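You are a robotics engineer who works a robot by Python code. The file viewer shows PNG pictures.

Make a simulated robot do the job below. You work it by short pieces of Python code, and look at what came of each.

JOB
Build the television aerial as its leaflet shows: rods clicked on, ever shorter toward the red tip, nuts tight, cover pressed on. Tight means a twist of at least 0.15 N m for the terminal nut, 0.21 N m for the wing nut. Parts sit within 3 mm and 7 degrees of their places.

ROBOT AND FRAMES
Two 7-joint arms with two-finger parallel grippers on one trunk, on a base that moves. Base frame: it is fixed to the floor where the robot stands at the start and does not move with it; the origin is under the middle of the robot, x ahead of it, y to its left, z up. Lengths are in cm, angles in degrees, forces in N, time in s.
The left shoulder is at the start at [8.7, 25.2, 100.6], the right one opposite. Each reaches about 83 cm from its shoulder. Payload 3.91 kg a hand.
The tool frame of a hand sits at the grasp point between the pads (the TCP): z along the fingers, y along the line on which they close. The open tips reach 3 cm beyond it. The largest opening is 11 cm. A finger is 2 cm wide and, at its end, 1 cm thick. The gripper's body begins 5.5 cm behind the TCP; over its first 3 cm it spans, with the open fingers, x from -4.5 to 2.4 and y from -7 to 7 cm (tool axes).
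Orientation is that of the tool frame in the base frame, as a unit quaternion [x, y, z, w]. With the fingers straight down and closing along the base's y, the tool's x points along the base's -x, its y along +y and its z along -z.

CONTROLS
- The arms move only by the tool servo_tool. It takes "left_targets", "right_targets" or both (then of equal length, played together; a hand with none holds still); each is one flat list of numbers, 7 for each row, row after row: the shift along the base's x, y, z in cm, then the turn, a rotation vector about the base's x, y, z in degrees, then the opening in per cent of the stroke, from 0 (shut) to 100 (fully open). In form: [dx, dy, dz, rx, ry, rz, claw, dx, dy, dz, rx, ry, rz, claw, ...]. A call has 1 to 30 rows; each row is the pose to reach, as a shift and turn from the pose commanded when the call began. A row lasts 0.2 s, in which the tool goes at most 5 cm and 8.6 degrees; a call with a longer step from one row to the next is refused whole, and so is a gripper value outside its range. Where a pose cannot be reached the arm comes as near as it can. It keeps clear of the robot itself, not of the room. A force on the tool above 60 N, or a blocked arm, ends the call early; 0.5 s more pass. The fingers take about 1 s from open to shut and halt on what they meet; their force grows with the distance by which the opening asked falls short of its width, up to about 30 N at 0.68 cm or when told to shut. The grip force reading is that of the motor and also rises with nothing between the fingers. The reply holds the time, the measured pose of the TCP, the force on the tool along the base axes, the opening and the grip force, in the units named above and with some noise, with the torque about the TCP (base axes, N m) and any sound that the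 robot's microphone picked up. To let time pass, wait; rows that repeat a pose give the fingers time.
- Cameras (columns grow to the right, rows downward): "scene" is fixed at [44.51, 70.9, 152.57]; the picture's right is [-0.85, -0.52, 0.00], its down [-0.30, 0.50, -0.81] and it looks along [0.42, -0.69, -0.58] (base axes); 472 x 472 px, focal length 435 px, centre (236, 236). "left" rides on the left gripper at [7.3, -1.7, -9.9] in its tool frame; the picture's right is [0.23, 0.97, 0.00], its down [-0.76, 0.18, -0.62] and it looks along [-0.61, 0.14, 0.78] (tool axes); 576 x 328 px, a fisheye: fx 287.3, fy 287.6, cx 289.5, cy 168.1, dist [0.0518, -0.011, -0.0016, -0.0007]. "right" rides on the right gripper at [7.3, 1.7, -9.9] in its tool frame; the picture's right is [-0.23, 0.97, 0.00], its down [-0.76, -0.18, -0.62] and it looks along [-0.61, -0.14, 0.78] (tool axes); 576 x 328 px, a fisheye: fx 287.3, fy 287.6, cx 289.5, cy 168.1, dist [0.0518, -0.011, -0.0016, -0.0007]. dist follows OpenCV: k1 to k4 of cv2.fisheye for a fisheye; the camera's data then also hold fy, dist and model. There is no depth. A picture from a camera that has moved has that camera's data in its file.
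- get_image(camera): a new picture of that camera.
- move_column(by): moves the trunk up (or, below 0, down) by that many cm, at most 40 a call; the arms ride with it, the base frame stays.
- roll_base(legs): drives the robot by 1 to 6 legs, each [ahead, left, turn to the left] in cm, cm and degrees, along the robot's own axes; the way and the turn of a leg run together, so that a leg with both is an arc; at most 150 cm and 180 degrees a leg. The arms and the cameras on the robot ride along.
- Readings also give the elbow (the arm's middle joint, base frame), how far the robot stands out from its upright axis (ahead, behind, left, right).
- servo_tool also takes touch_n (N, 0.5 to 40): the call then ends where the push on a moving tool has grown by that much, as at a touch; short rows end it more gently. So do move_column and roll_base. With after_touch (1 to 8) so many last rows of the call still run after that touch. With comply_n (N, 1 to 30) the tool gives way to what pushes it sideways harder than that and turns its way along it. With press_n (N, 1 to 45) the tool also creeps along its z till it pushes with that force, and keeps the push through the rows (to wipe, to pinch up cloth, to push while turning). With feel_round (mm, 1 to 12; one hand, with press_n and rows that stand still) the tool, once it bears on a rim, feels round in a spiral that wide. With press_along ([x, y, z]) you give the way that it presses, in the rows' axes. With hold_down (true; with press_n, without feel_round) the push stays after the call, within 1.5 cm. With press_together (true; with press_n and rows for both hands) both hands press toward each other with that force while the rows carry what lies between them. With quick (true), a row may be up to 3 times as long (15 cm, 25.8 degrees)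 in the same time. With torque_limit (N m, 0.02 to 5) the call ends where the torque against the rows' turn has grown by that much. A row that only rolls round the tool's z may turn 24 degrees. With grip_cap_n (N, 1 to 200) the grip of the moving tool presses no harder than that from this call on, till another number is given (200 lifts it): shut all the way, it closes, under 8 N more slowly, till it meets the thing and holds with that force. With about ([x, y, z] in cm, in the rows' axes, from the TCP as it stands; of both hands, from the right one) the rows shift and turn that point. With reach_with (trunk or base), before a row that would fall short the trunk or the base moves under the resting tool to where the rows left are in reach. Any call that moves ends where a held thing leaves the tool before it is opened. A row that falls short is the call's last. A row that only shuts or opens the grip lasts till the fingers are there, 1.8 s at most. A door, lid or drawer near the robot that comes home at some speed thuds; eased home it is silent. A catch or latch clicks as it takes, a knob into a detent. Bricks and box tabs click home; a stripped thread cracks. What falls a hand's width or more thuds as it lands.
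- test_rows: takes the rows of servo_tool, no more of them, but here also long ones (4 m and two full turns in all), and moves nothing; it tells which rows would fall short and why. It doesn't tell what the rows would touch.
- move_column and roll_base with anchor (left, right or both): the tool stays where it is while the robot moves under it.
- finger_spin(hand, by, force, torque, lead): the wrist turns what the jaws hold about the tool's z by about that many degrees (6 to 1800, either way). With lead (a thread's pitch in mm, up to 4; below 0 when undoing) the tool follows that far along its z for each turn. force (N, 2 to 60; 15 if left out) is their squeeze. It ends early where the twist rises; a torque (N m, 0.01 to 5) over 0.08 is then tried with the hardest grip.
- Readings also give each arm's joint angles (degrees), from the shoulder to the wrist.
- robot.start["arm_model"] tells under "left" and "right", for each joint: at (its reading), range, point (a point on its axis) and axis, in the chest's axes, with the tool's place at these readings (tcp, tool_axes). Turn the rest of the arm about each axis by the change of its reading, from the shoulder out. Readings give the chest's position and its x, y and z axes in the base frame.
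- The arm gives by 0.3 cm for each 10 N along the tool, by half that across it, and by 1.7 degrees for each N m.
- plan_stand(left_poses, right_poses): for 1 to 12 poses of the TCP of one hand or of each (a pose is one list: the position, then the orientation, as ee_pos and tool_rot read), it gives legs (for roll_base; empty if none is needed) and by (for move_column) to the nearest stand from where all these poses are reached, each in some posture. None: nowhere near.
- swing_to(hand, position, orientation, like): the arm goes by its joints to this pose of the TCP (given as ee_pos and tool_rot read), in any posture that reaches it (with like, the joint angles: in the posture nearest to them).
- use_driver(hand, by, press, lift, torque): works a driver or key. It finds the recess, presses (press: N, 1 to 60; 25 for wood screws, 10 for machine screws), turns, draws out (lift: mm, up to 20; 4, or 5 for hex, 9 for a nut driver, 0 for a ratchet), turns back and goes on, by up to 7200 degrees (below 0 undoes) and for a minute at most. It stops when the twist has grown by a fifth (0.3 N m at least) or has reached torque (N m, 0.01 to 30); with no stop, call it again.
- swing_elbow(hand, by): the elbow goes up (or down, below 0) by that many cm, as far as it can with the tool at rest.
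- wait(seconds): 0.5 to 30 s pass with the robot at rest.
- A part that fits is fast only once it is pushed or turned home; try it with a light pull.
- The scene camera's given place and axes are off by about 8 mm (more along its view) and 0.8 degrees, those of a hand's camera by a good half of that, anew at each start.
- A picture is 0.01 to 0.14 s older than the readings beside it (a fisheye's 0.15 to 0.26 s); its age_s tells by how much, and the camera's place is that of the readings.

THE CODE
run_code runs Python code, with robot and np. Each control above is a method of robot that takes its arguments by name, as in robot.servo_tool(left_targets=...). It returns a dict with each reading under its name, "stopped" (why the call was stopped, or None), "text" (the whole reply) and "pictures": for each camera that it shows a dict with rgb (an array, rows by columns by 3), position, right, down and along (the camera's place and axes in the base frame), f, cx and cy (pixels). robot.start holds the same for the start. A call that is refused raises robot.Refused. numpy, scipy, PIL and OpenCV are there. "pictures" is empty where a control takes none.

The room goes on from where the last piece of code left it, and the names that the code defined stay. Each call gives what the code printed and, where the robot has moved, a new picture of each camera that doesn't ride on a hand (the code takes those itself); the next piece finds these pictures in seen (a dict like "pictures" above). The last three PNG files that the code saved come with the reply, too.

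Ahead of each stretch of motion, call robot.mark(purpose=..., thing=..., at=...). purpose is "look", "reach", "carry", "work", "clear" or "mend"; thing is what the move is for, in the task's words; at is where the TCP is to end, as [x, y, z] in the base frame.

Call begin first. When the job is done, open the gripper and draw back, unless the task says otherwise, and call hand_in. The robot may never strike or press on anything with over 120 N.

Request:
begin()

```text
The code runs in /workdir/runs/start0.
time_s: 0.0
left_ee_pos: [35.84, 7.35, 110.46]
left_tool_rot: [-0.002, 1.0, -0.001, 0.0]
left_ft_force: [-0.2, 0.2, 0.1]
left_moment: [0.03, 0.0, -0.01]
left_width: 11.0
left_grip_force: 0.0
left_joint angles: [149.3, 20.8, -62.5, 105.8, -55.4, 115.1, -81.3]
left_elbow: [37.2, 34.37, 114.86]
right_ee_pos: [40.65, -29.64, 112.95]
right_tool_rot: [0.001, 1.0, 0.0, 0.0]
right_ft_force: [0.2, -0.1, 0.3]
right_moment: [0.0, -0.01, 0.0]
right_width: 10.99
right_grip_force: 0.0
right_joint angles: [18.0, 132.3, 51.2, 102.0, -43.8, 102.7, -136.7]
right_elbow: [17.81, -48.08, 122.9]
trunk travel left (down, up): [-26.5, 24.9]
robot x, y, heading: [-0.32, 0.14, -0.1]
stands out: [45.8, 32.0, 41.5, 56.3]
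chest position: [7.08, -0.04, 101.73]
chest axes: [[0.8148, 0.0, -0.5798], [0.0, 1.0, 0.0], [0.5798, 0.0, 0.8148]]
at 0 s; pictures: scene
```

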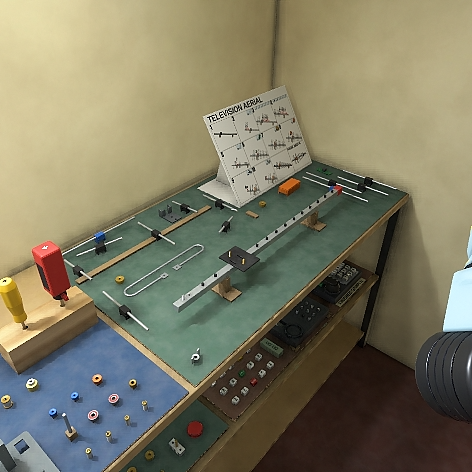

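```python
from PIL import Image
import cv2, json
print(robot.start.keys())
print(robot.start['arm_model'])
def getp(c):
    r=robot.get_image(camera=c)
    return r['pictures'][c]
P={}
for c in ['scene','left','right']:
    p=getp(c);P[c]=p
    print(c,{k:v for k,v in p.items() if k!='rgb'})
    im=Image.fromarray(p['rgb'])
    s=3 if c=='scene' else 2
    im.resize((im.width*s,im.height*s),Image.LANCZOS).save(c+'.png')
```

```text
dict_keys(['stopped', 'text', 'time_s', 'left_ee_pos', 'left_tool_rot', 'left_ft_force', 'left_moment', 'left_width', 'left_grip_force', 'left_joint angles', 'left_elbow', 'right_ee_pos', 'right_tool_rot', 'right_ft_force', 'right_moment', 'right_width', 'right_grip_force', 'right_joint angles', 'right_elbow', 'trunk travel left (down, up)', 'robot x, y, heading', 'stands out', 'chest position', 'chest axes', 'pictures', 'arm_model'])
{'left': {'at': [149.28, 20.81, -62.49, 105.8, -55.42, 115.15, -81.33], 'range': [[-66.0, 170.0], [-23.0, 147.0], [-147.0, 147.0], [2.0, 144.0], [-164.0, 164.0], [-115.0, 115.0], [-172.0, 172.0]], 'point': [[2.0, 18.2, 0.0], [2.0, 25.2, 0.0], [6.77, 28.75, 8.02], [17.18, 34.53, 28.26], [14.86, 26.09, 33.64], [7.4, 7.4, 39.25], [10.58, 7.4, 34.77]], 'axis': [[0.0, -1.0, 0.0], [-0.8597, 0.0, 0.5108], [-0.4775, -0.3552, -0.8036], [0.8463, -0.4317, -0.3121], [0.3572, 0.8945, -0.2688], [0.8057, -0.1496, 0.5731], [-0.5795, 0.0012, 0.815]], 'slides': [False, False, False, False, False, False, False], 'tcp': [18.41, 7.38, 23.77], 'tool_axes': [[-0.815, -0.0011, -0.5795], [-0.0002, 1.0, -0.0016], [0.5795, -0.0012, -0.815]]}, 'right': {'at': [18.04, 132.33, 51.25, 102.03, -43.81, 102.75, -136.72], 'range': [[-66.0, 170.0], [-23.0, 147.0], [-147.0, 147.0], [2.0, 144.0], [-164.0, 164.0], [-115.0, 115.0], [-172.0, 172.0]], 'point':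 [[2.0, -18.2, 0.0], [2.0, -25.2, 0.0], [-0.08, -32.58, 6.39], [-3.69, -48.23, 23.53], [0.39, -43.51, 31.7], [9.81, -29.56, 44.07], [13.0, -29.56, 39.6]], 'axis': [[0.0, -1.0, 0.0], [-0.9508, 0.0, -0.3097], [-0.2086, -0.7393, 0.6402], [-0.8849, 0.4215, 0.1985], [0.4509, 0.6677, 0.5924], [-0.5574, 0.729, -0.3974], [0.5805, 0.0, -0.8143]], 'slides': [False, False, False, False, False, False, False], 'tcp': [20.84, -29.56, 28.6], 'tool_axes': [[-0.8143, 0.0014, -0.5805], [0.0012, 1.0, 0.0008], [0.5805, 0.0, -0.8143]]}}
scene {'position': array([ 44.51,  70.9 , 152.57]), 'right': array([-0.8533, -0.5215,  0.    ]), 'down': array([-0.3038,  0.4971, -0.8128]), 'along': array([ 0.4238, -0.6935, -0.5826]), 'f': 435.3, 'cx': 236.0, 'cy': 236.0, 'age_s': 0.072}
left {'position': array([ 28.64,   5.55, 120.31]), 'right': array([-2.280e-01,  9.737e-01, -9.000e-04]), 'down': array([0.7624, 0.1791, 0.6218]), 'along': array([ 0.6056,  0.1411, -0.7831]), 'f': 287.3, 'cx': 289.5, 'cy': 168.1, 'fy': 287.6, 'dist': array([ 0.0518, -0.011 , -0.0016, -0.0007]), 'model': 'fisheye', 'age_s': 0.177}
right {'position': array([ 33.29, -27.75, 122.8 ]), 'right': array([0.2278, 0.9737, 0.0012]), 'down': array([ 0.7605, -0.1787,  0.6243]), 'along': array([ 0.6081, -0.1413, -0.7812]), 'f': 287.3, 'cx': 289.5, 'cy': 168.1, 'fy': 287.6, 'dist': array([ 0.0518, -0.011 , -0.0016, -0.0007]), 'model': 'fisheye', 'age_s': 0.231}
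at 0 s; pictures: scene.png, left.png, right.png
```

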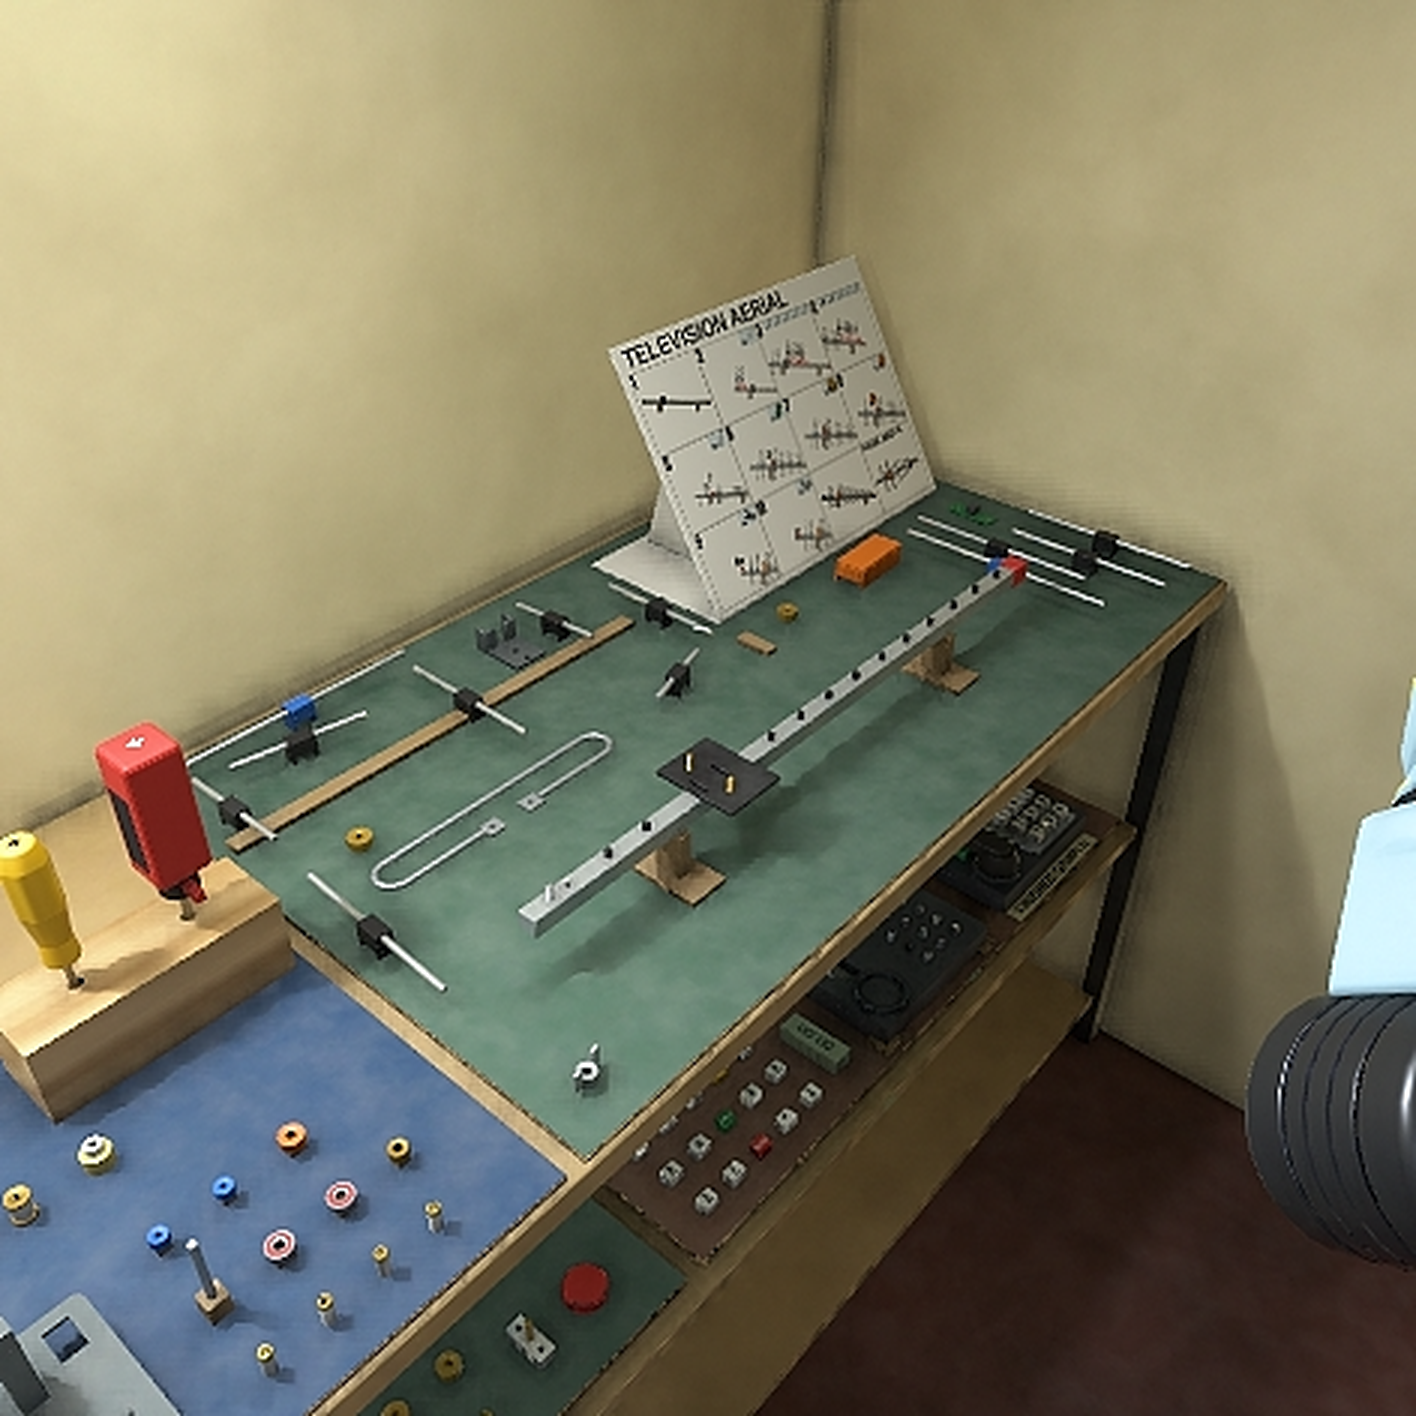

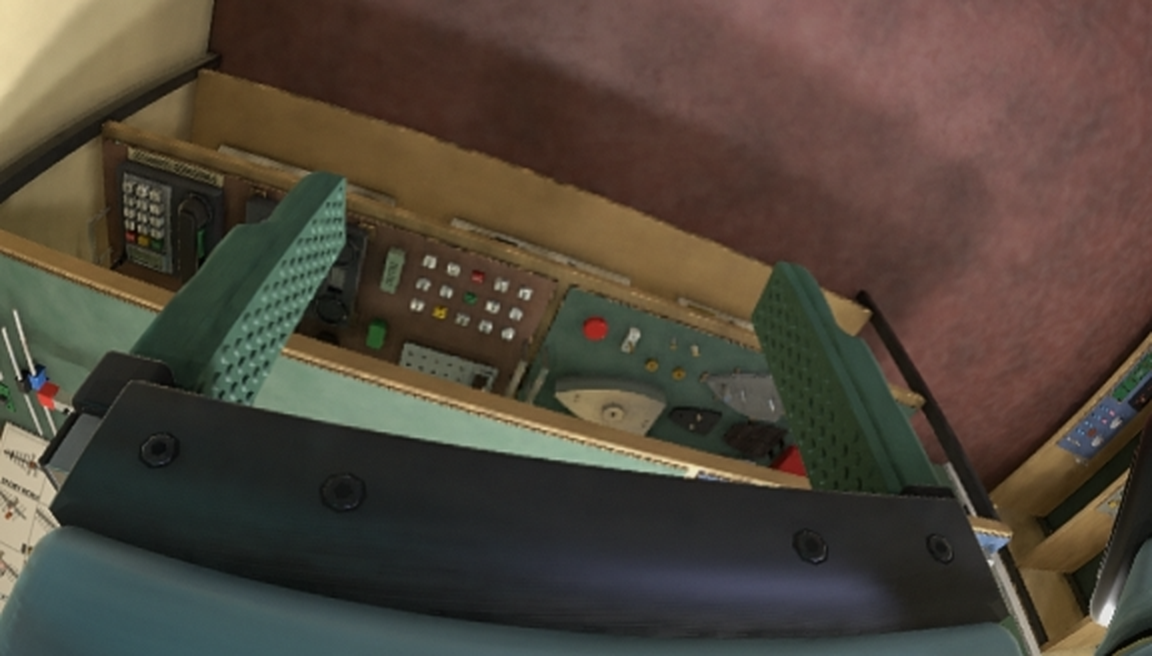

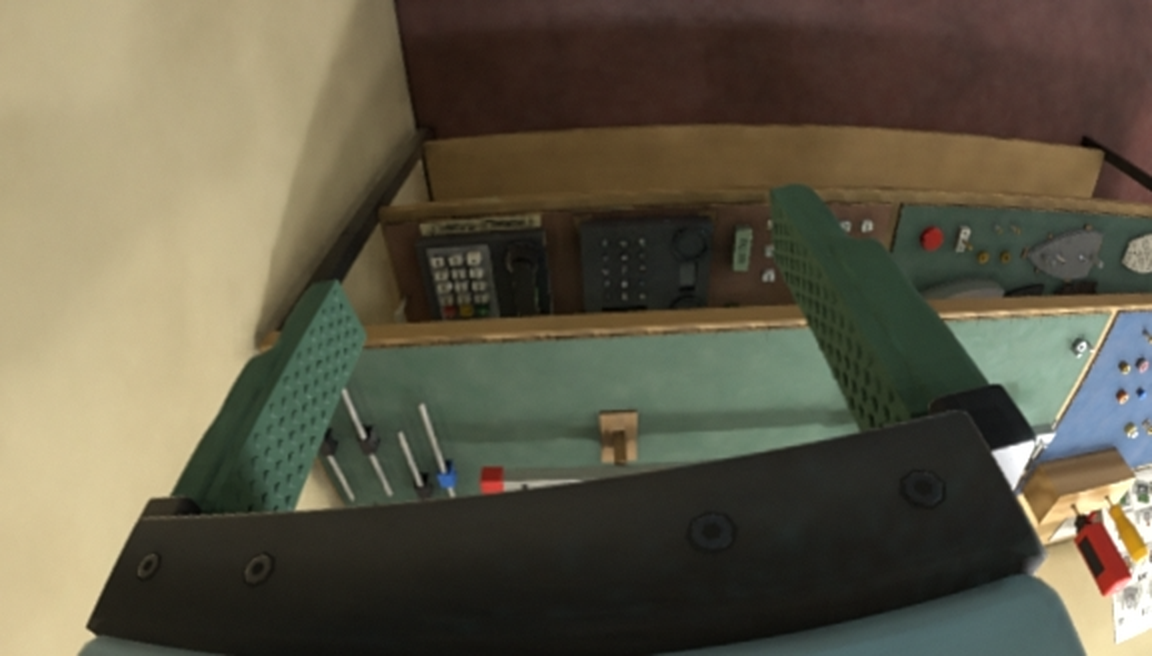

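```python
from scipy.spatial.transform import Rotation as Rot
np.set_printoptions(precision=2,suppress=True,linewidth=160)
def axes(p):
    M=np.array([p['right'],p['down'],p['along']],float)
    U,S,V=np.linalg.svd(M); return U@V
def ray(p,u,v):
    M=axes(p)
    if p.get('model')=='fisheye':
        x=(u-p['cx'])/p['f'];y=(v-p['cy'])/p['fy'];td=np.hypot(x,y);k=p['dist'];t=td
        for i in range(12):
            f=t*(1+k[0]*t**2+k[1]*t**4+k[2]*t**6+k[3]*t**8)-td
            df=1+3*k[0]*t**2+5*k[1]*t**4+7*k[2]*t**6+9*k[3]*t**8
            t-=f/df
        s=np.sin(t)/max(td,1e-9)
        d=np.array([x*s,y*s,np.cos(t)])
    else:
        d=np.array([(u-p['cx'])/p['f'],(v-p['cy'])/p['f'],1.]);d/=np.linalg.norm(d)
    return np.array(p['position'],float),M.T@d
def proj(p,X):
    X=np.asarray(X,float);M=axes(p);c=(X-p['position'])@M.T
    if p.get('model')=='fisheye':
        r=np.hypot(c[...,0],c[...,1]);t=np.arctan2(r,c[...,2]);k=p['dist']
        td=t*(1+k[0]*t**2+k[1]*t**4+k[2]*t**6+k[3]*t**8)
        s=td/np.maximum(r,1e-9)
        return np.stack([p['cx']+p['f']*s*c[...,0],p['cy']+p['fy']*s*c[...,1]],-1)
    return np.stack([p['cx']+p['f']*c[...,0]/c[...,2],p['cy']+p['f']*c[...,1]/c[...,2]],-1)
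def onz(p,u,v,z):
    o,d=ray(p,u,v);return o+d*(z-o[2])/d[2]
def tri(obs):
    A=np.zeros((3,3));b=np.zeros(3);R=[]
    for p,u,v in obs:
        o,d=ray(p,u,v);N=np.eye(3)-np.outer(d,d);A+=N;b+=N@o;R.append((o,N))
    X=np.linalg.solve(A,b)
    return X,[round(float(np.linalg.norm(N@(X-o))),2) for o,N in R]
def crop(p,box,s,name):
    im=Image.fromarray(p['rgb']).crop(box)
    im.resize((int(im.width*s),int(im.height*s)),Image.BICUBIC).save(name)
S=P['scene'];R_=P['right'];L_=P['left']
print('red',tri([(S,1013/3,568/3),(R_,492/2,480/2),(L_,47/2,396/2)]))
print('wing',tri([(S,587/3,1072/3),(R_,1080/2,347/2)]))
print('corner',tri([(S,585/3,1160/3),(R_,1112/2,310/2),(L_,690/2,468/2)]))
print('corner2',tri([(S,1226/3,582/3),(R_,258/2,345/2)]))
crop(S,(195,80,320,215),9,'a.png')
```

```text
red (array([ 79.82, -48.33,  84.81]), [0.23, 0.24, 0.15])
wing (array([82.24, 25.37, 80.12]), [0.26, 0.26])
corner (array([78.39, 30.61, 78.52]), [0.31, 0.54, 0.81])
corner2 (array([ 61.86, -71.93,  76.74]), [0.13, 0.13])
at 0 s; pictures: a.png
```

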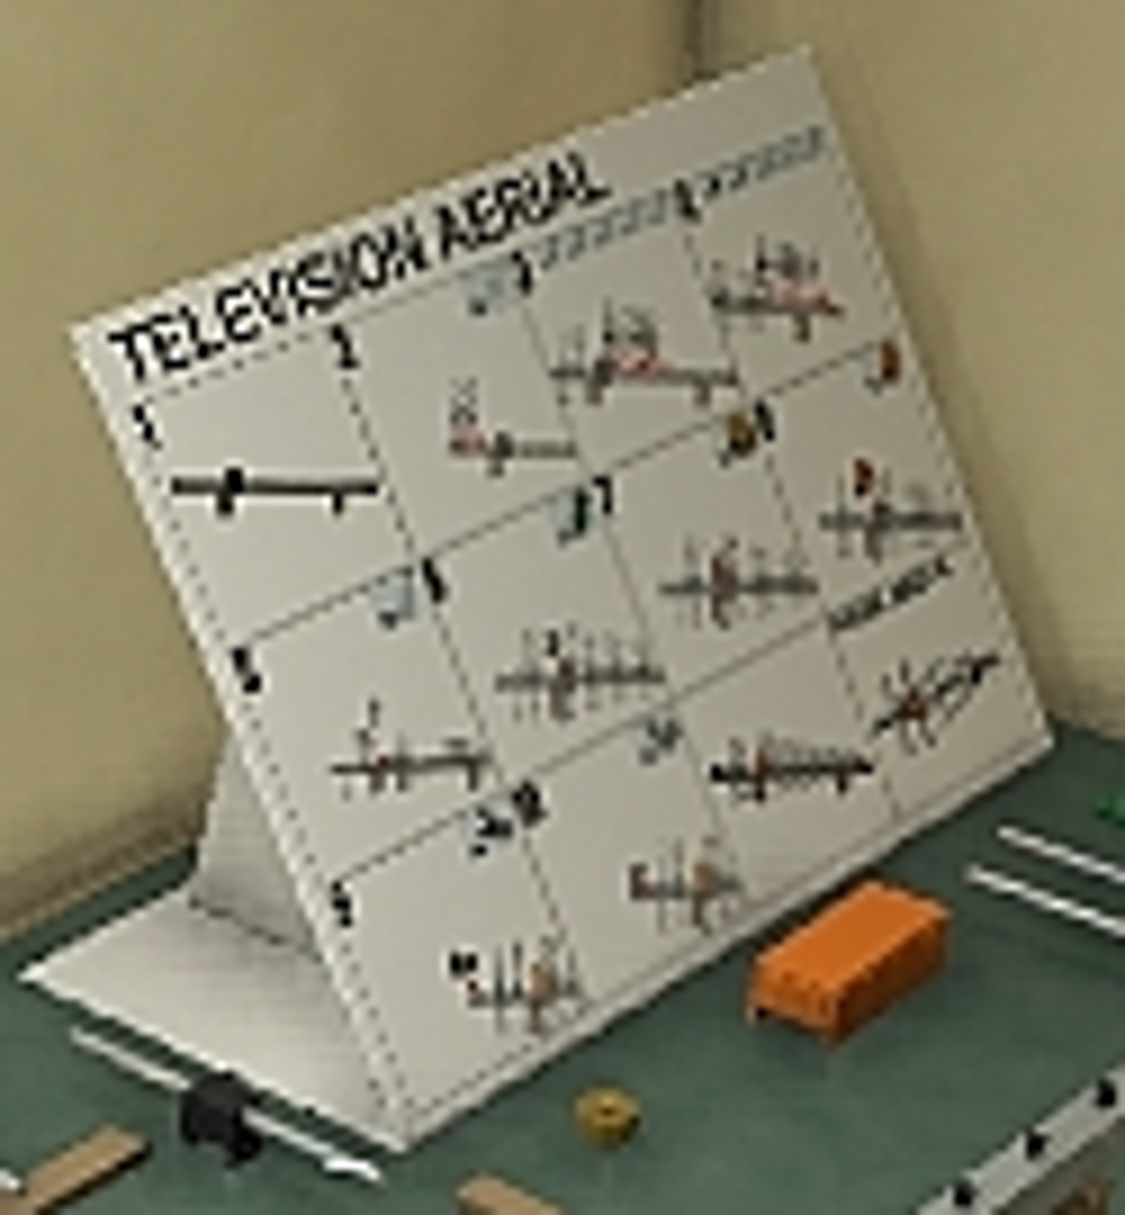

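```python
pts={'cornerFL':(585,1160,78),'cornerFR':(1226,582,78),'cornerBR':(940,482,78),'back':(190,752,78),'leafBL':(718,622,78),'leafBR':(938,487,78),'leafback':(593,565,78),
'boomrear':(527,912,85),'redtip':(1017,563,85),'plate':(717,772,86),'wing':(587,1072,79),'rodA':(372,932,80),'rodB':(234,810,80),'rodC':(302,742,80),'blue1':(299,710,80),'rodD':(468,702,80),'rodE':(556,622,80),'rodF':(657,610,80),'rodG':(678,677,80),
'rodH':(997,548,80),'rodI':(1085,562,80),'rodJ':(1105,543,80),'blue2':(995,565,80),'pcb':(973,512,78),'cover':(868,555,80),'nut1':(787,610,79),'nut2':(359,836,79),'dip':(510,815,79),'brk':(515,650,78),'reddriver':(185,915,86)}
for k,(u,v,z) in pts.items(): print(k,onz(S,u/3,v/3,z))
# top view
def topview(p,x0,x1,y0,y1,z,res):
    xs=np.arange(x1,x0,-res);ys=np.arange(y1,y0,-res)
    X,Y=np.meshgrid(xs,ys,indexing='ij')
    uv=proj(p,np.stack([X,Y,np.full_like(X,z)],-1)).astype(np.float32)
    return cv2.remap(p['rgb'],uv[...,0],uv[...,1],cv2.INTER_CUBIC)
Image.fromarray(topview(S,55,135,-85,45,78.5,0.1)).save('a.png')
```

```text
cornerFL [78.95 30.13 78.  ]
cornerFR [ 61.47 -69.36  78.  ]
cornerBR [ 99.32 -76.27  78.  ]
back [136.45  13.45  78.  ]
leafBL [106.15 -32.03  78.  ]
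leafBR [ 98.96 -74.79  78.  ]
leafback [124.92 -35.16  78.  ]
boomrear [91.61 19.14 85.  ]
redtip [ 79.6  -48.79  85.  ]
plate [87.62 -1.05 86.  ]
wing [82.54 24.83 79.  ]
rodA [103.94  23.25  80.  ]
rodB [124.24  18.62  80.  ]
rodC [126.39   8.58  80.  ]
blue1 [130.35   5.09  80.  ]
rodD [117.48  -4.32  80.  ]
rodE [119.01 -20.39  80.  ]
rodF [111.29 -27.95  80.  ]
rodG [102.57 -18.42  80.  ]
rodH [ 85.41 -59.79  80.  ]
rodI [ 75.72 -61.87  80.  ]
rodJ [ 75.18 -67.44  80.  ]
blue2 [ 84.14 -55.92  80.  ]
pcb [ 92.48 -70.59  78.  ]
cover [ 97.35 -50.55  80.  ]
nut1 [100.23 -36.63  79.  ]
nut2 [113.62  14.75  79.  ]
dip [104.38   5.88  79.  ]
brk [121.39 -16.23  78.  ]
reddriver [111.64  32.92  86.  ]
at 0 s; pictures: a.png
```

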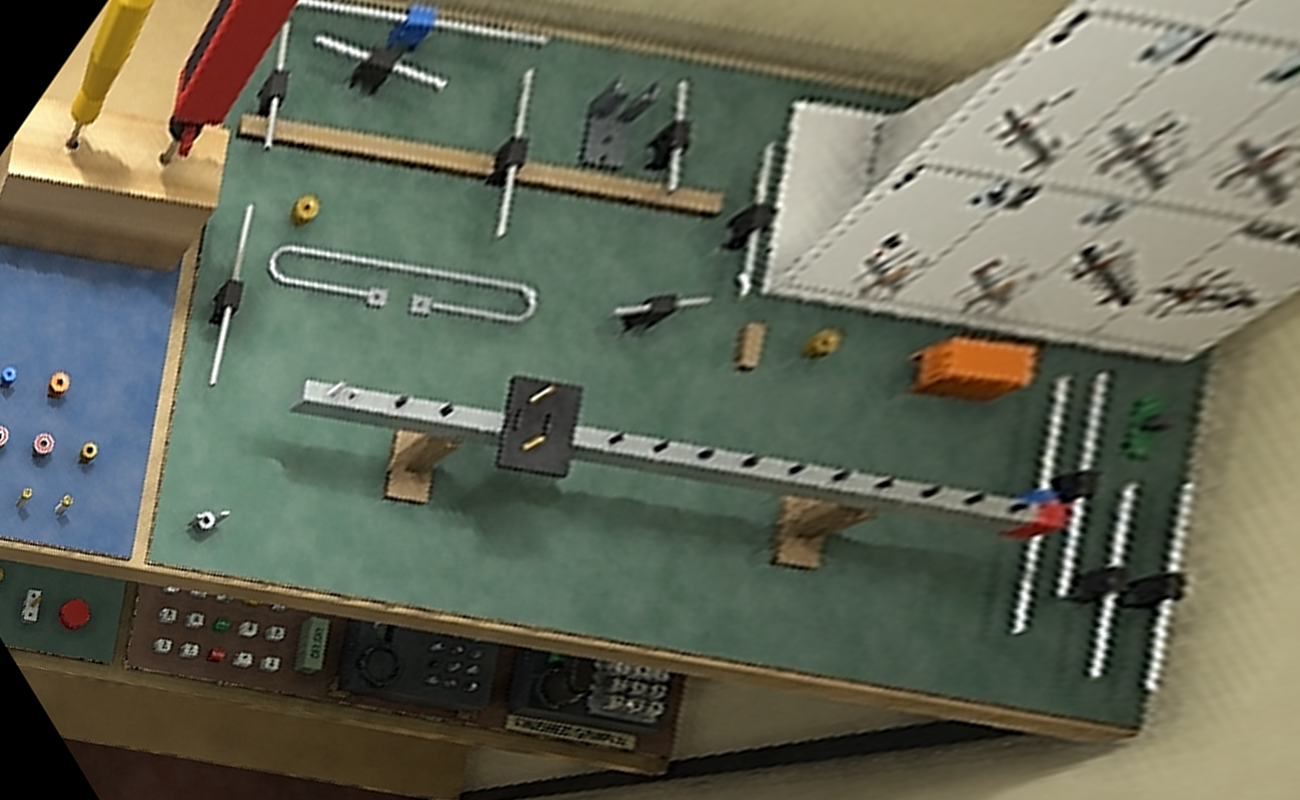

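```python
TH=np.radians(-10.0)
U=np.array([np.cos(TH),np.sin(TH),0]);V=np.array([-np.sin(TH),np.cos(TH),0]);Z=np.array([0,0,1.])
BM=np.array([U,V,Z])
def toB(X): return np.asarray(X)@BM.T
def toW(b): return np.asarray(b,float)@BM
for k,(u,v,z) in pts.items(): print(k,toB(onz(S,u/3,v/3,z)))
print('wall',toB(onz(S,1100/3,1033/3,0)),toB(onz(S,1245/3,1108/3,0)),toB(onz(R_,398/2,10/2,0)),toB(onz(R_,415/2,125/2,0)))
# leaflet top corners: assume same v as the bottom
for (u,v),vb in [((609,347),toB(onz(S,718/3,622/3,78))[1]),((855,256),toB(onz(S,938/3,487/3,78))[1])]:
    o,d=ray(S,u/3,v/3);o=toB(o);d=toB(d);print('leaf top',o+d*(vb-o[1])/d[1])
def Rtool(yaw=0,pitch=0,roll=0):
    # yaw about z relative to the bench; pitch>0: fingers lean forward (away from the robot)
    R0=Rot.from_quat([0,1,0,0])
    return Rot.from_euler('z',np.degrees(TH)+yaw,degrees=True)*Rot.from_euler('y',-pitch,degrees=True)*Rot.from_euler('x',roll,degrees=True)*R0
def pose(b,yaw=0,pitch=0): return list(map(float,toW(b)))+list(map(float,Rtool(yaw,pitch).as_quat()))
print(robot.plan_stand(left_poses=[pose([87,25,87]),pose([98,41,81]),pose([119,40,81]),pose([127,27.5,81],80),pose([87,-10,87])],right_poses=[pose([87,-30,87]),pose([86,-53,81]),pose([103,-53,80]),pose([120,0,81])]))
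print(robot.plan_stand(left_poses=[pose([87,25,87]),pose([98,41,81])],right_poses=[pose([87,-30,87]),pose([86,-53,81]),pose([103,-53,80])]))
print(robot.plan_stand(left_poses=[pose([127,27.5,81],80)]))
```

```text
cornerFL [72.52 43.38 78.  ]
cornerFR [ 72.58 -57.64  78.  ]
cornerBR [111.05 -57.86  78.  ]
back [132.04  36.94  78.  ]
leafBL [110.09 -13.11  78.  ]
leafBR [110.44 -56.47  78.  ]
leafback [129.13 -12.93  78.  ]
boomrear [86.9  34.75 85.  ]
redtip [ 86.86 -34.23  85.  ]
plate [86.47 14.18 86.  ]
wing [76.97 38.79 79.  ]
rodA [98.32 40.95 80.  ]
rodB [119.12  39.91  80.  ]
rodC [122.98  30.4   80.  ]
blue1 [127.49  27.65  80.  ]
rodD [116.44  16.15  80.  ]
rodE [120.74   0.58  80.  ]
rodF [114.45  -8.2   80.  ]
rodG [104.21  -0.33  80.  ]
rodH [ 94.49 -44.05  80.  ]
rodI [ 85.31 -47.78  80.  ]
rodJ [ 85.75 -53.37  80.  ]
blue2 [ 92.58 -40.46  80.  ]
pcb [103.33 -53.46  78.  ]
cover [104.65 -32.88  80.  ]
nut1 [105.06 -18.67  79.  ]
nut2 [109.33  34.26  79.  ]
dip [101.77  23.92  79.  ]
brk [122.36   5.1   78.  ]
reddriver [104.23  51.81  86.  ]
wall [ 73.67 -58.39   0.  ] [ 51.97 -59.63   0.  ] [ 47.91 -59.22   0.  ] [ 73.67 -59.87   0.  ]
leaf top [125.02 -13.11 104.85]
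leaf top [125.71 -56.47 104.22]
{'stopped': None, 'text': 'legs: None\nby: None', 'legs': None, 'by': None, 'pictures': {}}
{'stopped': None, 'text': 'legs: [[37.5, -15.0, 0.0]]\nby: -10.0', 'legs': [[37.5, -15.0, 0.0]], 'by': -10.0, 'pictures': {}}
{'stopped': None, 'text': 'legs: [[45.0, 7.5, 0.0], [0.0, 0.0, -60.0]]\nby: -10.0', 'legs': [[45.0, 7.5, 0.0], [0.0, 0.0, -60.0]], 'by': -10.0, 'pictures': {}}
at 0 s; pictures: scene
```

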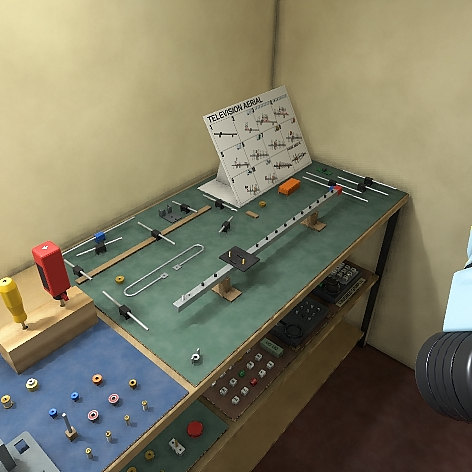

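```python
def ps(l=None,r=None):
    kw={}
    if l: kw['left_poses']=l
    if r: kw['right_poses']=r
    a=robot.plan_stand(**kw)
    if a['legs'] is None: return None
    x,y,h=-0.32,0.14,-0.1
    for dx,dy,dh in a['legs']:
        x+=dx;y+=dy;h+=dh
    return a['legs'],toB([x,y,0])[:2],round(h+10,1),a['by']
for name,l,r in [
 ('blue1 p0',[pose([127,27.5,81],80)],None),
 ('blue1 -80',[pose([127,27.5,81],-80)],None),
 ('blue1 R',None,[pose([127,27.5,81],80)]),
 ('blue1 R',None,[pose([127,27.5,81],-80)]),
 ('B',[pose([119,40,81])],None),
 ('B+boom',[pose([119,40,81]),pose([87,25,87]),pose([87,-30,87])],None),
 ('E L',[pose([121,0,81])],None),
 ('E R',None,[pose([121,0,81])]),
 ('E R pitch',None,[pose([121,0,81],0,20)]),
 ('J',None,[pose([86,-53,81])]),
 ('pcb',None,[pose([103,-53,80])]),
 ('far',[pose([127,10,81])],None),
 ('far',[pose([132,10,81])],None),
 ('far',[pose([137,10,81])],None),
 ]:
    print(name,ps(l,r))
AM=robot.start['arm_model']
for h in AM:
    p=np.array(AM[h]['point']+[AM[h]['tcp']]);print(h,np.linalg.norm(np.diff(p,axis=0),axis=1))
```

```text
blue1 p0 ([[45.0, 7.5, 0.0], [0.0, 0.0, -60.0]], array([42.67, 15.28]), -50.1, -10.0)
blue1 -80 ([[45.0, 7.5, 0.0], [0.0, 0.0, -60.0]], array([42.67, 15.28]), -50.1, -10.0)
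blue1 R ([[45.0, 7.5, 0.0], [0.0, 0.0, 60.0]], array([42.67, 15.28]), 69.9, 0.0)
blue1 R ([[45.0, 7.5, 0.0], [0.0, 0.0, 60.0]], array([42.67, 15.28]), 69.9, 0.0)
B ([[45.0, 15.0, 0.0], [0.0, 0.0, -60.0]], array([41.37, 22.67]), -50.1, 0.0)
B+boom ([[45.0, 15.0, 0.0], [0.0, 0.0, -90.0]], array([41.37, 22.67]), -80.1, -10.0)
E L ([[45.0, 7.5, 0.0], [0.0, 0.0, -90.0]], array([42.67, 15.28]), -80.1, 0.0)
E R ([[45.0, 7.5, 0.0], [0.0, 0.0, 30.0]], array([42.67, 15.28]), 39.9, -10.0)
E R pitch ([[45.0, 7.5, 0.0], [0.0, 0.0, 15.0]], array([42.67, 15.28]), 24.9, -10.0)
J ([[30.0, -7.5, 0.0]], array([30.51, -2.09]), 9.9, 0.0)
pcb ([[37.5, -22.5, 0.0]], array([ 40.5 , -15.56]), 9.9, 0.0)
far ([[45.0, 7.5, 0.0], [0.0, 0.0, -90.0]], array([42.67, 15.28]), -80.1, 0.0)
far None
far None
left [ 7.    9.98 23.48 10.27 20.89  5.49 13.5 ]
right [ 7.    9.98 23.49 10.28 20.89  5.49 13.51]
at 0 s; pictures: scene
```

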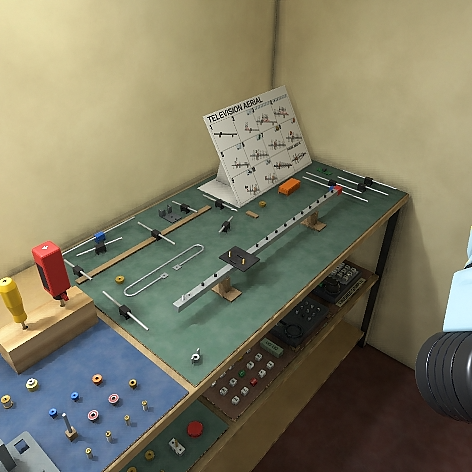

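```python
from scipy.optimize import least_squares
def fk_chest(h,q):
    m=AM[h];Rm=np.eye(3);t=np.zeros(3);ps_=[];ax=[]
    for i in range(7):
        p=np.array(m['point'][i]);a=np.array(m['axis'][i]);a=a/np.linalg.norm(a)
        ps_.append(Rm@p+t);ax.append(Rm@a)
        Ri=Rot.from_rotvec(a*np.radians(q[i]-m['at'][i])).as_matrix()
        t=Rm@(p-Ri@p)+t;Rm=Rm@Ri
    T=np.array(m['tool_axes']).T
    return Rm@np.array(m['tcp'])+t,Rm@T,np.array(ps_),np.array(ax)
def fk(h,q,ch):
    c,A=ch;A=np.array(A)
    p,R,ps_,ax=fk_chest(h,q)
    return c+A.T@p,A.T@R,c+ps_@A,ax@A
def chest(r): return np.array(r['chest position']),np.array(r['chest axes'])
r0=robot.start
for h in ['left','right']:
    p,R,ps_,ax=fk(h,r0[h+'_joint angles'],chest(r0));print(p,r0[h+'_ee_pos']);print(R);print(ps_)
    for q4 in [2,10,20,30,45]:
        q=list(AM[h]['at']);q[3]=q4
        _,_,pp,_=fk_chest(h,q);print(q4,np.linalg.norm(pp[5]-pp[1]))
    print(fk_chest(h,[0]*7))
```

```text
[ 35.85   7.32 110.43] [35.84, 7.35, 110.46]
[[-1. -0. -0.]
 [-0.  1. -0.]
 [ 0. -0. -1.]]
[[  8.71  18.16 100.57]
 [  8.71  25.16 100.57]
 [ 17.25  28.71 104.34]
 [ 37.46  34.48 114.81]
 [ 38.69  26.04 120.53]
 [ 35.86   7.35 129.42]
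 [ 35.85   7.35 123.93]]
2 64.0838639209607
10 64.26892976677208
20 64.06068017813433
30 63.36566690257467
45 61.423101765890664
(array([  2.02,  25.2 , -82.98]), array([[-1.,  0.,  0.],
       [ 0.,  1., -0.],
       [-0.,  0., -1.]]), array([[  2.  ,  18.2 ,   0.  ],
       [  2.  ,  25.2 ,   0.  ],
       [  2.  ,  25.2 ,  -9.98],
       [  5.  ,  25.2 , -33.27],
       [  2.  ,  25.2 , -43.1 ],
       [  2.01,  25.2 , -63.99],
       [  2.01,  25.21, -69.48]]), array([[ 0., -1.,  0.],
       [ 1.,  0.,  0.],
       [-0.,  0.,  1.],
       [-0., -1.,  0.],
       [-0.,  0.,  1.],
       [-0., -1., -0.],
       [-0.,  0.,  1.]]))
[ 40.67 -29.62 112.92] [40.65, -29.64, 112.95]
[[-1.  0.  0.]
 [ 0.  1.  0.]
 [-0.  0. -1.]]
[[  8.71 -18.24 100.57]
 [  8.71 -25.24 100.57]
 [ 10.72 -32.62 106.98]
 [ 17.73 -48.28 123.02]
 [ 25.8  -43.58 127.31]
 [ 40.67 -29.64 131.92]
 [ 40.67 -29.64 126.43]]
2 64.09288878739851
10 64.27756288785828
20 64.06876497483549
30 63.37314215484733
45 61.429558249762174
(array([  1.99, -25.19, -83.  ]), array([[-1., -0., -0.],
       [-0.,  1.,  0.],
       [ 0.,  0., -1.]]), array([[  2.  , -18.2 ,   0.  ],
       [  2.  , -25.2 ,   0.  ],
       [  2.  , -25.2 ,  -9.98],
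       [  5.  , -25.2 , -33.28],
       [  1.99, -25.2 , -43.11],
       [  2.  , -25.2 , -64.  ],
       [  2.  , -25.19, -69.49]]), array([[ 0., -1.,  0.],
       [-1.,  0., -0.],
       [-0.,  0., -1.],
       [ 0., -1., -0.],
       [-0.,  0., -1.],
       [ 0., -1., -0.],
       [-0.,  0., -1.]]))
at 0 s; pictures: none, as the robot has not moved
```

```python
import time
t=time.time()
for v in [0,15,30,45,60]:
    for u in [124,128,130]:
        print(v,u,ps([pose([u,v,86])],None))
    if time.time()-t>40: break
print(time.time()-t)
```

```text
0 124 ([[45.0, 7.5, 0.0], [0.0, 0.0, -90.0]], array([42.67, 15.28]), -80.1, 0.0)
0 128 ([[45.0, 7.5, 0.0], [0.0, 0.0, -90.0]], array([42.67, 15.28]), -80.1, 0.0)
0 130 None
15 124 ([[45.0, 7.5, 0.0], [0.0, 0.0, -60.0]], array([42.67, 15.28]), -50.1, 0.0)
15 128 ([[45.0, 7.5, 0.0], [0.0, 0.0, -60.0]], array([42.67, 15.28]), -50.1, 0.0)
15 130 ([[45.0, 7.5, 0.0], [0.0, 0.0, -90.0]], array([42.67, 15.28]), -80.1, 0.0)
30 124 ([[45.0, 7.5, 0.0], [0.0, 0.0, -60.0]], array([42.67, 15.28]), -50.1, 0.0)
30 128 ([[45.0, 7.5, 0.0], [0.0, 0.0, -60.0]], array([42.67, 15.28]), -50.1, 0.0)
30 130 None
45 124 ([[45.0, 15.0, 0.0], [0.0, 0.0, -60.0]], array([41.37, 22.67]), -50.1, 0.0)
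45 128 ([[52.5, 52.5, 0.0], [0.0, 0.0, -90.0]], array([42.25, 60.9 ]), -80.1, 0.0)
45 130 None
60 124 ([[52.5, 52.5, 0.0], [0.0, 0.0, -90.0]], array([42.25, 60.9 ]), -80.1, 0.0)
60 128 ([[52.5, 52.5, 0.0], [0.0, 0.0, -90.0]], array([42.25, 60.9 ]), -80.1, 0.0)
60 130 None
8.13639235496521
at 0 s; pictures: scene
```

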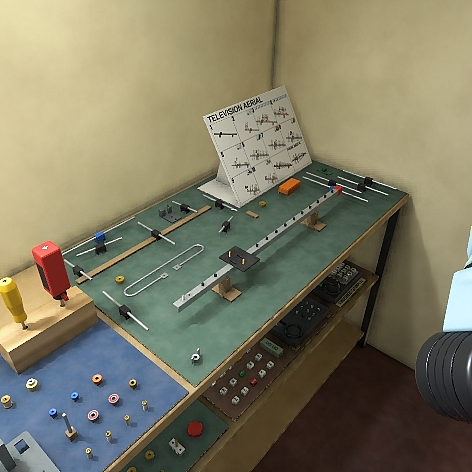

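```python
LOG=[]
def show(r,hs=('left','right')):
    print('t',r['time_s'],'stopped',r['stopped'],'base',r['robot x, y, heading'],'chest',r['chest position'])
    for h in hs:
        R=Rot.from_quat(r[h+'_tool_rot']).as_matrix()
        print(h,'B',toB(r[h+'_ee_pos']),'z',toB(R[:,2]),'y',toB(R[:,1]),'F',toB(r[h+'_ft_force']),'M',toB(r[h+'_moment']),'w',r[h+'_width'],'g',r[h+'_grip_force'],'q',r[h+'_joint angles'],'elb',toB(r[h+'_elbow']))
PIC={}
def snap(c,name,s=2,save=True):
    r=robot.get_image(camera=c);p=r['pictures'][c];PIC[name]=p;p['cam']=c
    p['r']={k:v for k,v in r.items() if k!='pictures'}
    if save:
        im=Image.fromarray(p['rgb'])
        if c!='scene': im=im.rotate(180)
        im.resize((im.width*s,im.height*s),Image.LANCZOS).save(name+'.png')
    return p
robot.mark(purpose='reach',thing='aerial parts on the bench',at=[79,-39,113])
r=robot.roll_base(legs=[[42.4,-2.5,-7]])
print(r['text']);show(r)
pl=snap('left','l1');pr=snap('right','r1');print(pr['r'])
```

```text
time_s: 3.0
left_ee_pos: [78.58, -2.07, 110.34]
left_tool_rot: [0.06, 0.998, -0.001, 0.0]
left_ft_force: [0.4, -0.1, 0.1]
left_moment: [0.01, -0.01, 0.0]
left_width: 11.0
left_grip_force: 0.1
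left_joint angles: [149.3, 20.8, -62.5, 105.8, -55.4, 115.1, -81.3]
left_elbow: [83.22, 24.86, 114.65]
right_ee_pos: [78.91, -39.44, 112.9]
right_tool_rot: [0.062, 0.998, 0.0, 0.001]
right_ft_force: [0.3, -0.2, -0.4]
right_moment: [0.0, 0.02, -0.01]
right_width: 10.99
right_grip_force: 0.1
right_joint angles: [18.0, 132.3, 51.2, 102.0, -43.8, 102.7, -136.7]
right_elbow: [53.86, -55.06, 122.96]
trunk travel left (down, up): [-26.5, 25.0]
robot x, y, heading: [42.11, -5.03, -6.8]
stands out: [45.8, 32.0, 41.5, 56.3]
chest position: [49.07, -5.96, 101.76]
chest axes: [[0.8085, -0.0989, -0.5801], [0.1214, 0.9926, 0.0], [0.5758, -0.0704, 0.8146]]
t 3.0 stopped None base [42.11, -5.03, -6.8] chest [49.07, -5.96, 101.76]
left B [ 77.75  11.61 110.34] z [ 0. -0. -1.] y [-0.05  1.   -0.  ] F [ 0.41 -0.03  0.1 ] M [ 0.01 -0.01  0.  ] w 11.0 g 0.1 q [149.3, 20.8, -62.5, 105.8, -55.4, 115.1, -81.3] elb [ 77.64  38.93 114.65]
right B [ 84.56 -25.14 112.9 ] z [ 0.  0. -1.] y [-0.05  1.    0.  ] F [ 0.33 -0.14 -0.4 ] M [-0.    0.02 -0.01] w 10.99 g 0.1 q [18.0, 132.3, 51.2, 102.0, -43.8, 102.7, -136.7] elb [ 62.6  -44.87 122.96]
{'stopped': None, 'text': 'taken', 'taken': ''}
at 3 s; pictures: scene, l1.png, r1.png
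```

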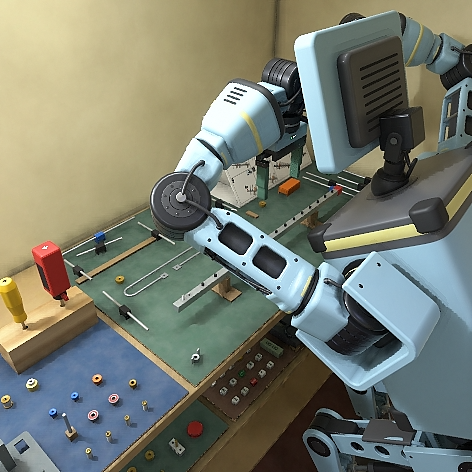

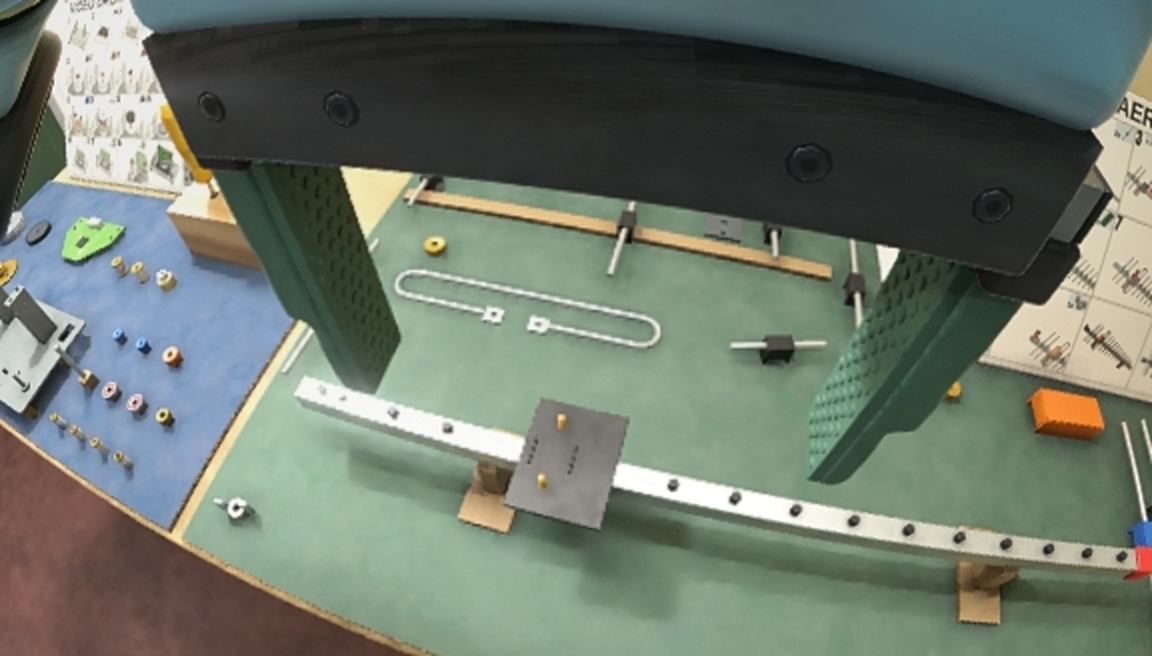

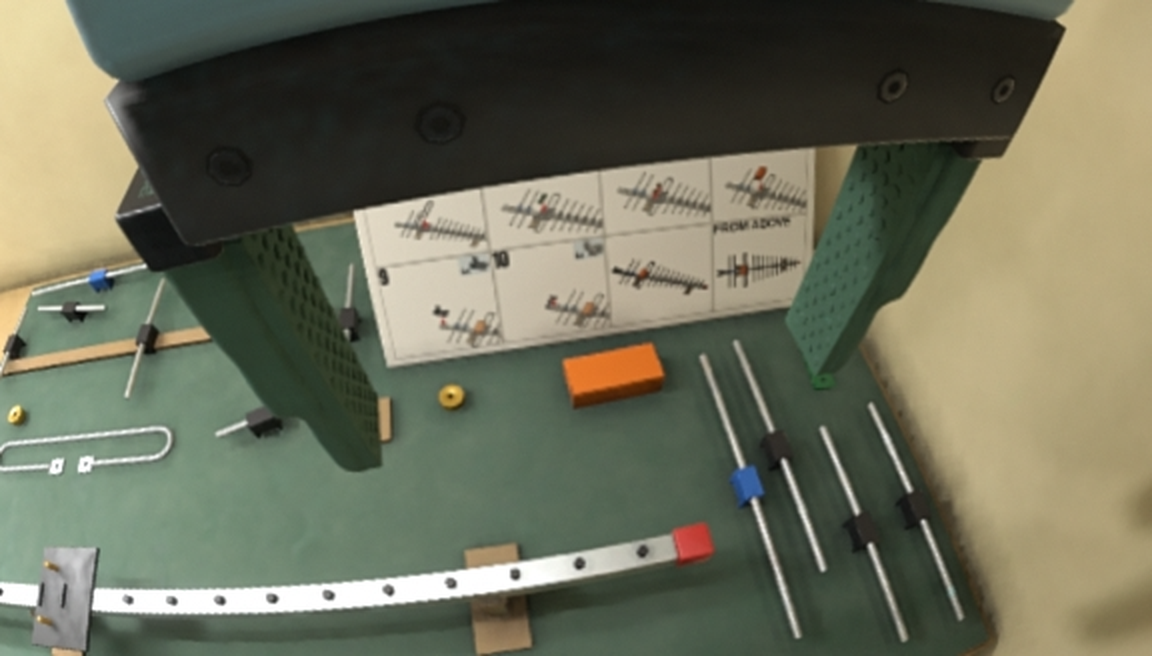

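```python
from scipy.spatial.transform import Slerp
from scipy.interpolate import PchipInterpolator
ST={'r':r}
CLAW={'left':100.,'right':100.}
def upd(r):
    if 'left_ee_pos' in r: ST['r']=r
    return r
def cur(h):
    r=ST['r'];return toB(r[h+'_ee_pos']),Rot.from_quat(r[h+'_tool_rot'])
def plan(h,wps,vmax=4.2,wmax=7.5,nmin=2,n=None,smooth=True):
    """wps: list of (posB, Rot or None, width cm or None). Returns rows relative to the present pose."""
    p0,R0=cur(h);Ps=[p0];Rs=[np.zeros(3)];Ws=[CLAW[h]]
    for p,R,w in wps:
        Ps.append(np.array(p,float) if p is not None else Ps[-1])
        Rs.append(np.degrees((R*R0.inv()).as_rotvec()) if R is not None else Rs[-1])
        Ws.append(w/11*100 if w is not None else Ws[-1])
    Ps=np.array(Ps);Rs=np.array(Rs);Ws=np.array(Ws)
    d=np.maximum(np.linalg.norm(np.diff(Ps,axis=0),axis=1)/vmax,np.linalg.norm(np.diff(Rs,axis=0),axis=1)/wmax)
    d=np.maximum(d,0.3);s=np.r_[0,np.cumsum(d)]
    Y=np.c_[Ps-p0,Rs,Ws]
    f=PchipInterpolator(s,Y) if (smooth and len(s)>2) else (lambda x:np.array([np.interp(x,s,Y[:,j]) for j in range(7)]).T)
    N=n or max(nmin,int(np.ceil(s[-1]*1.15))+1)
    while True:
        t=np.arange(1,N+1)/N
        e=0.55*t+0.45*(3*t**2-2*t**3)
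        rows=f(e*s[-1]);dd=np.diff(np.vstack([Y[0],rows]),axis=0)
        if np.linalg.norm(dd[:,:3],axis=1).max()<min(4.9,vmax*1.2) and np.linalg.norm(dd[:,3:6],axis=1).max()<8.4: break
        N+=1
    rows[:,:3]=toW(rows[:,:3]);rows[:,6]=np.clip(rows[:,6],0,100)
    return rows
def flat(rows): return [round(float(x),3) for x in np.asarray(rows).ravel()]
def test(h,wps,**k):
    rows=plan(h,wps,**k);print(len(rows),robot.test_rows(**{h+'_targets':flat(rows[:30])})['text'])
def run(h,rows,quiet=False,**kw):
    rows=np.array(rows,float)
    while len(rows)>30:
        r=upd(robot.servo_tool(**{h+'_targets':flat(rows[:25])},**kw));b=rows[24].copy();CLAW[h]=b[6]
        if r['stopped']: print('STOP',r['stopped']);return r
        rows=rows[25:].copy();rows[:,:3]-=b[:3]
        rows[:,3:6]=np.degrees((Rot.from_rotvec(np.radians(rows[:,3:6]))*Rot.from_rotvec(np.radians(b[3:6])).inv()).as_rotvec())
    r=upd(robot.servo_tool(**{h+'_targets':flat(rows)},**kw));CLAW[h]=rows[-1,6]
    extra=[l for l in r['text'].split('\n') if not any(l.startswith(x) for x in ['time_s','left_','right_','trunk travel','robot x','stands out','chest '])]
    if extra: print('>>',extra)
    if not quiet: show(r,(h,))
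    return r
def move(h,wps,vmax=4.2,wmax=7.5,nmin=2,quiet=False,smooth=True,**kw):
    return run(h,plan(h,wps,vmax,wmax,nmin,smooth=smooth),quiet=quiet,**kw)
def mark(purpose,thing,b): robot.mark(purpose=purpose,thing=thing,at=[round(float(x),1) for x in toW(b)])
def snap(c,name,s=2,save=True):
    r=robot.get_image(camera=c);p=r['pictures'][c];PIC[name]=p;p['cam']=c;p['r']=ST['r']
    if save:
        im=Image.fromarray(p['rgb'])
        if c!='scene': im=im.rotate(180)
        im.resize((im.width*s,im.height*s),Image.LANCZOS).save(name+'.png')
    return p
for n_ in ['l1','r1']: PIC[n_]['r']=r
w=[([108.5,-33,105],Rtool(10,30),None)]
test('right',w)
mark('look','leaflet',w[0][0])
r=move('right',w)
p=snap('right','r2',3)
```

```text
9 every row is in reach
>> ["right joints allow a turn about the tool's z of: [350.0, -10.0]"]
t 5.2 stopped None base [42.14, -5.03, -6.8] chest [49.07, -5.97, 101.76]
right B [108.46 -32.84 104.91] z [ 0.49  0.09 -0.87] y [-0.18  0.98  0.  ] F [ 0.1   0.02 -0.6 ] M [-0.02  0.02 -0.03] w 10.99 g 0.1 q [-5.0, 131.3, 48.8, 80.8, -68.1, 65.7, -164.1] elb [ 70.38 -44.86 117.34]
at 5 s; pictures: scene, r2.png
```

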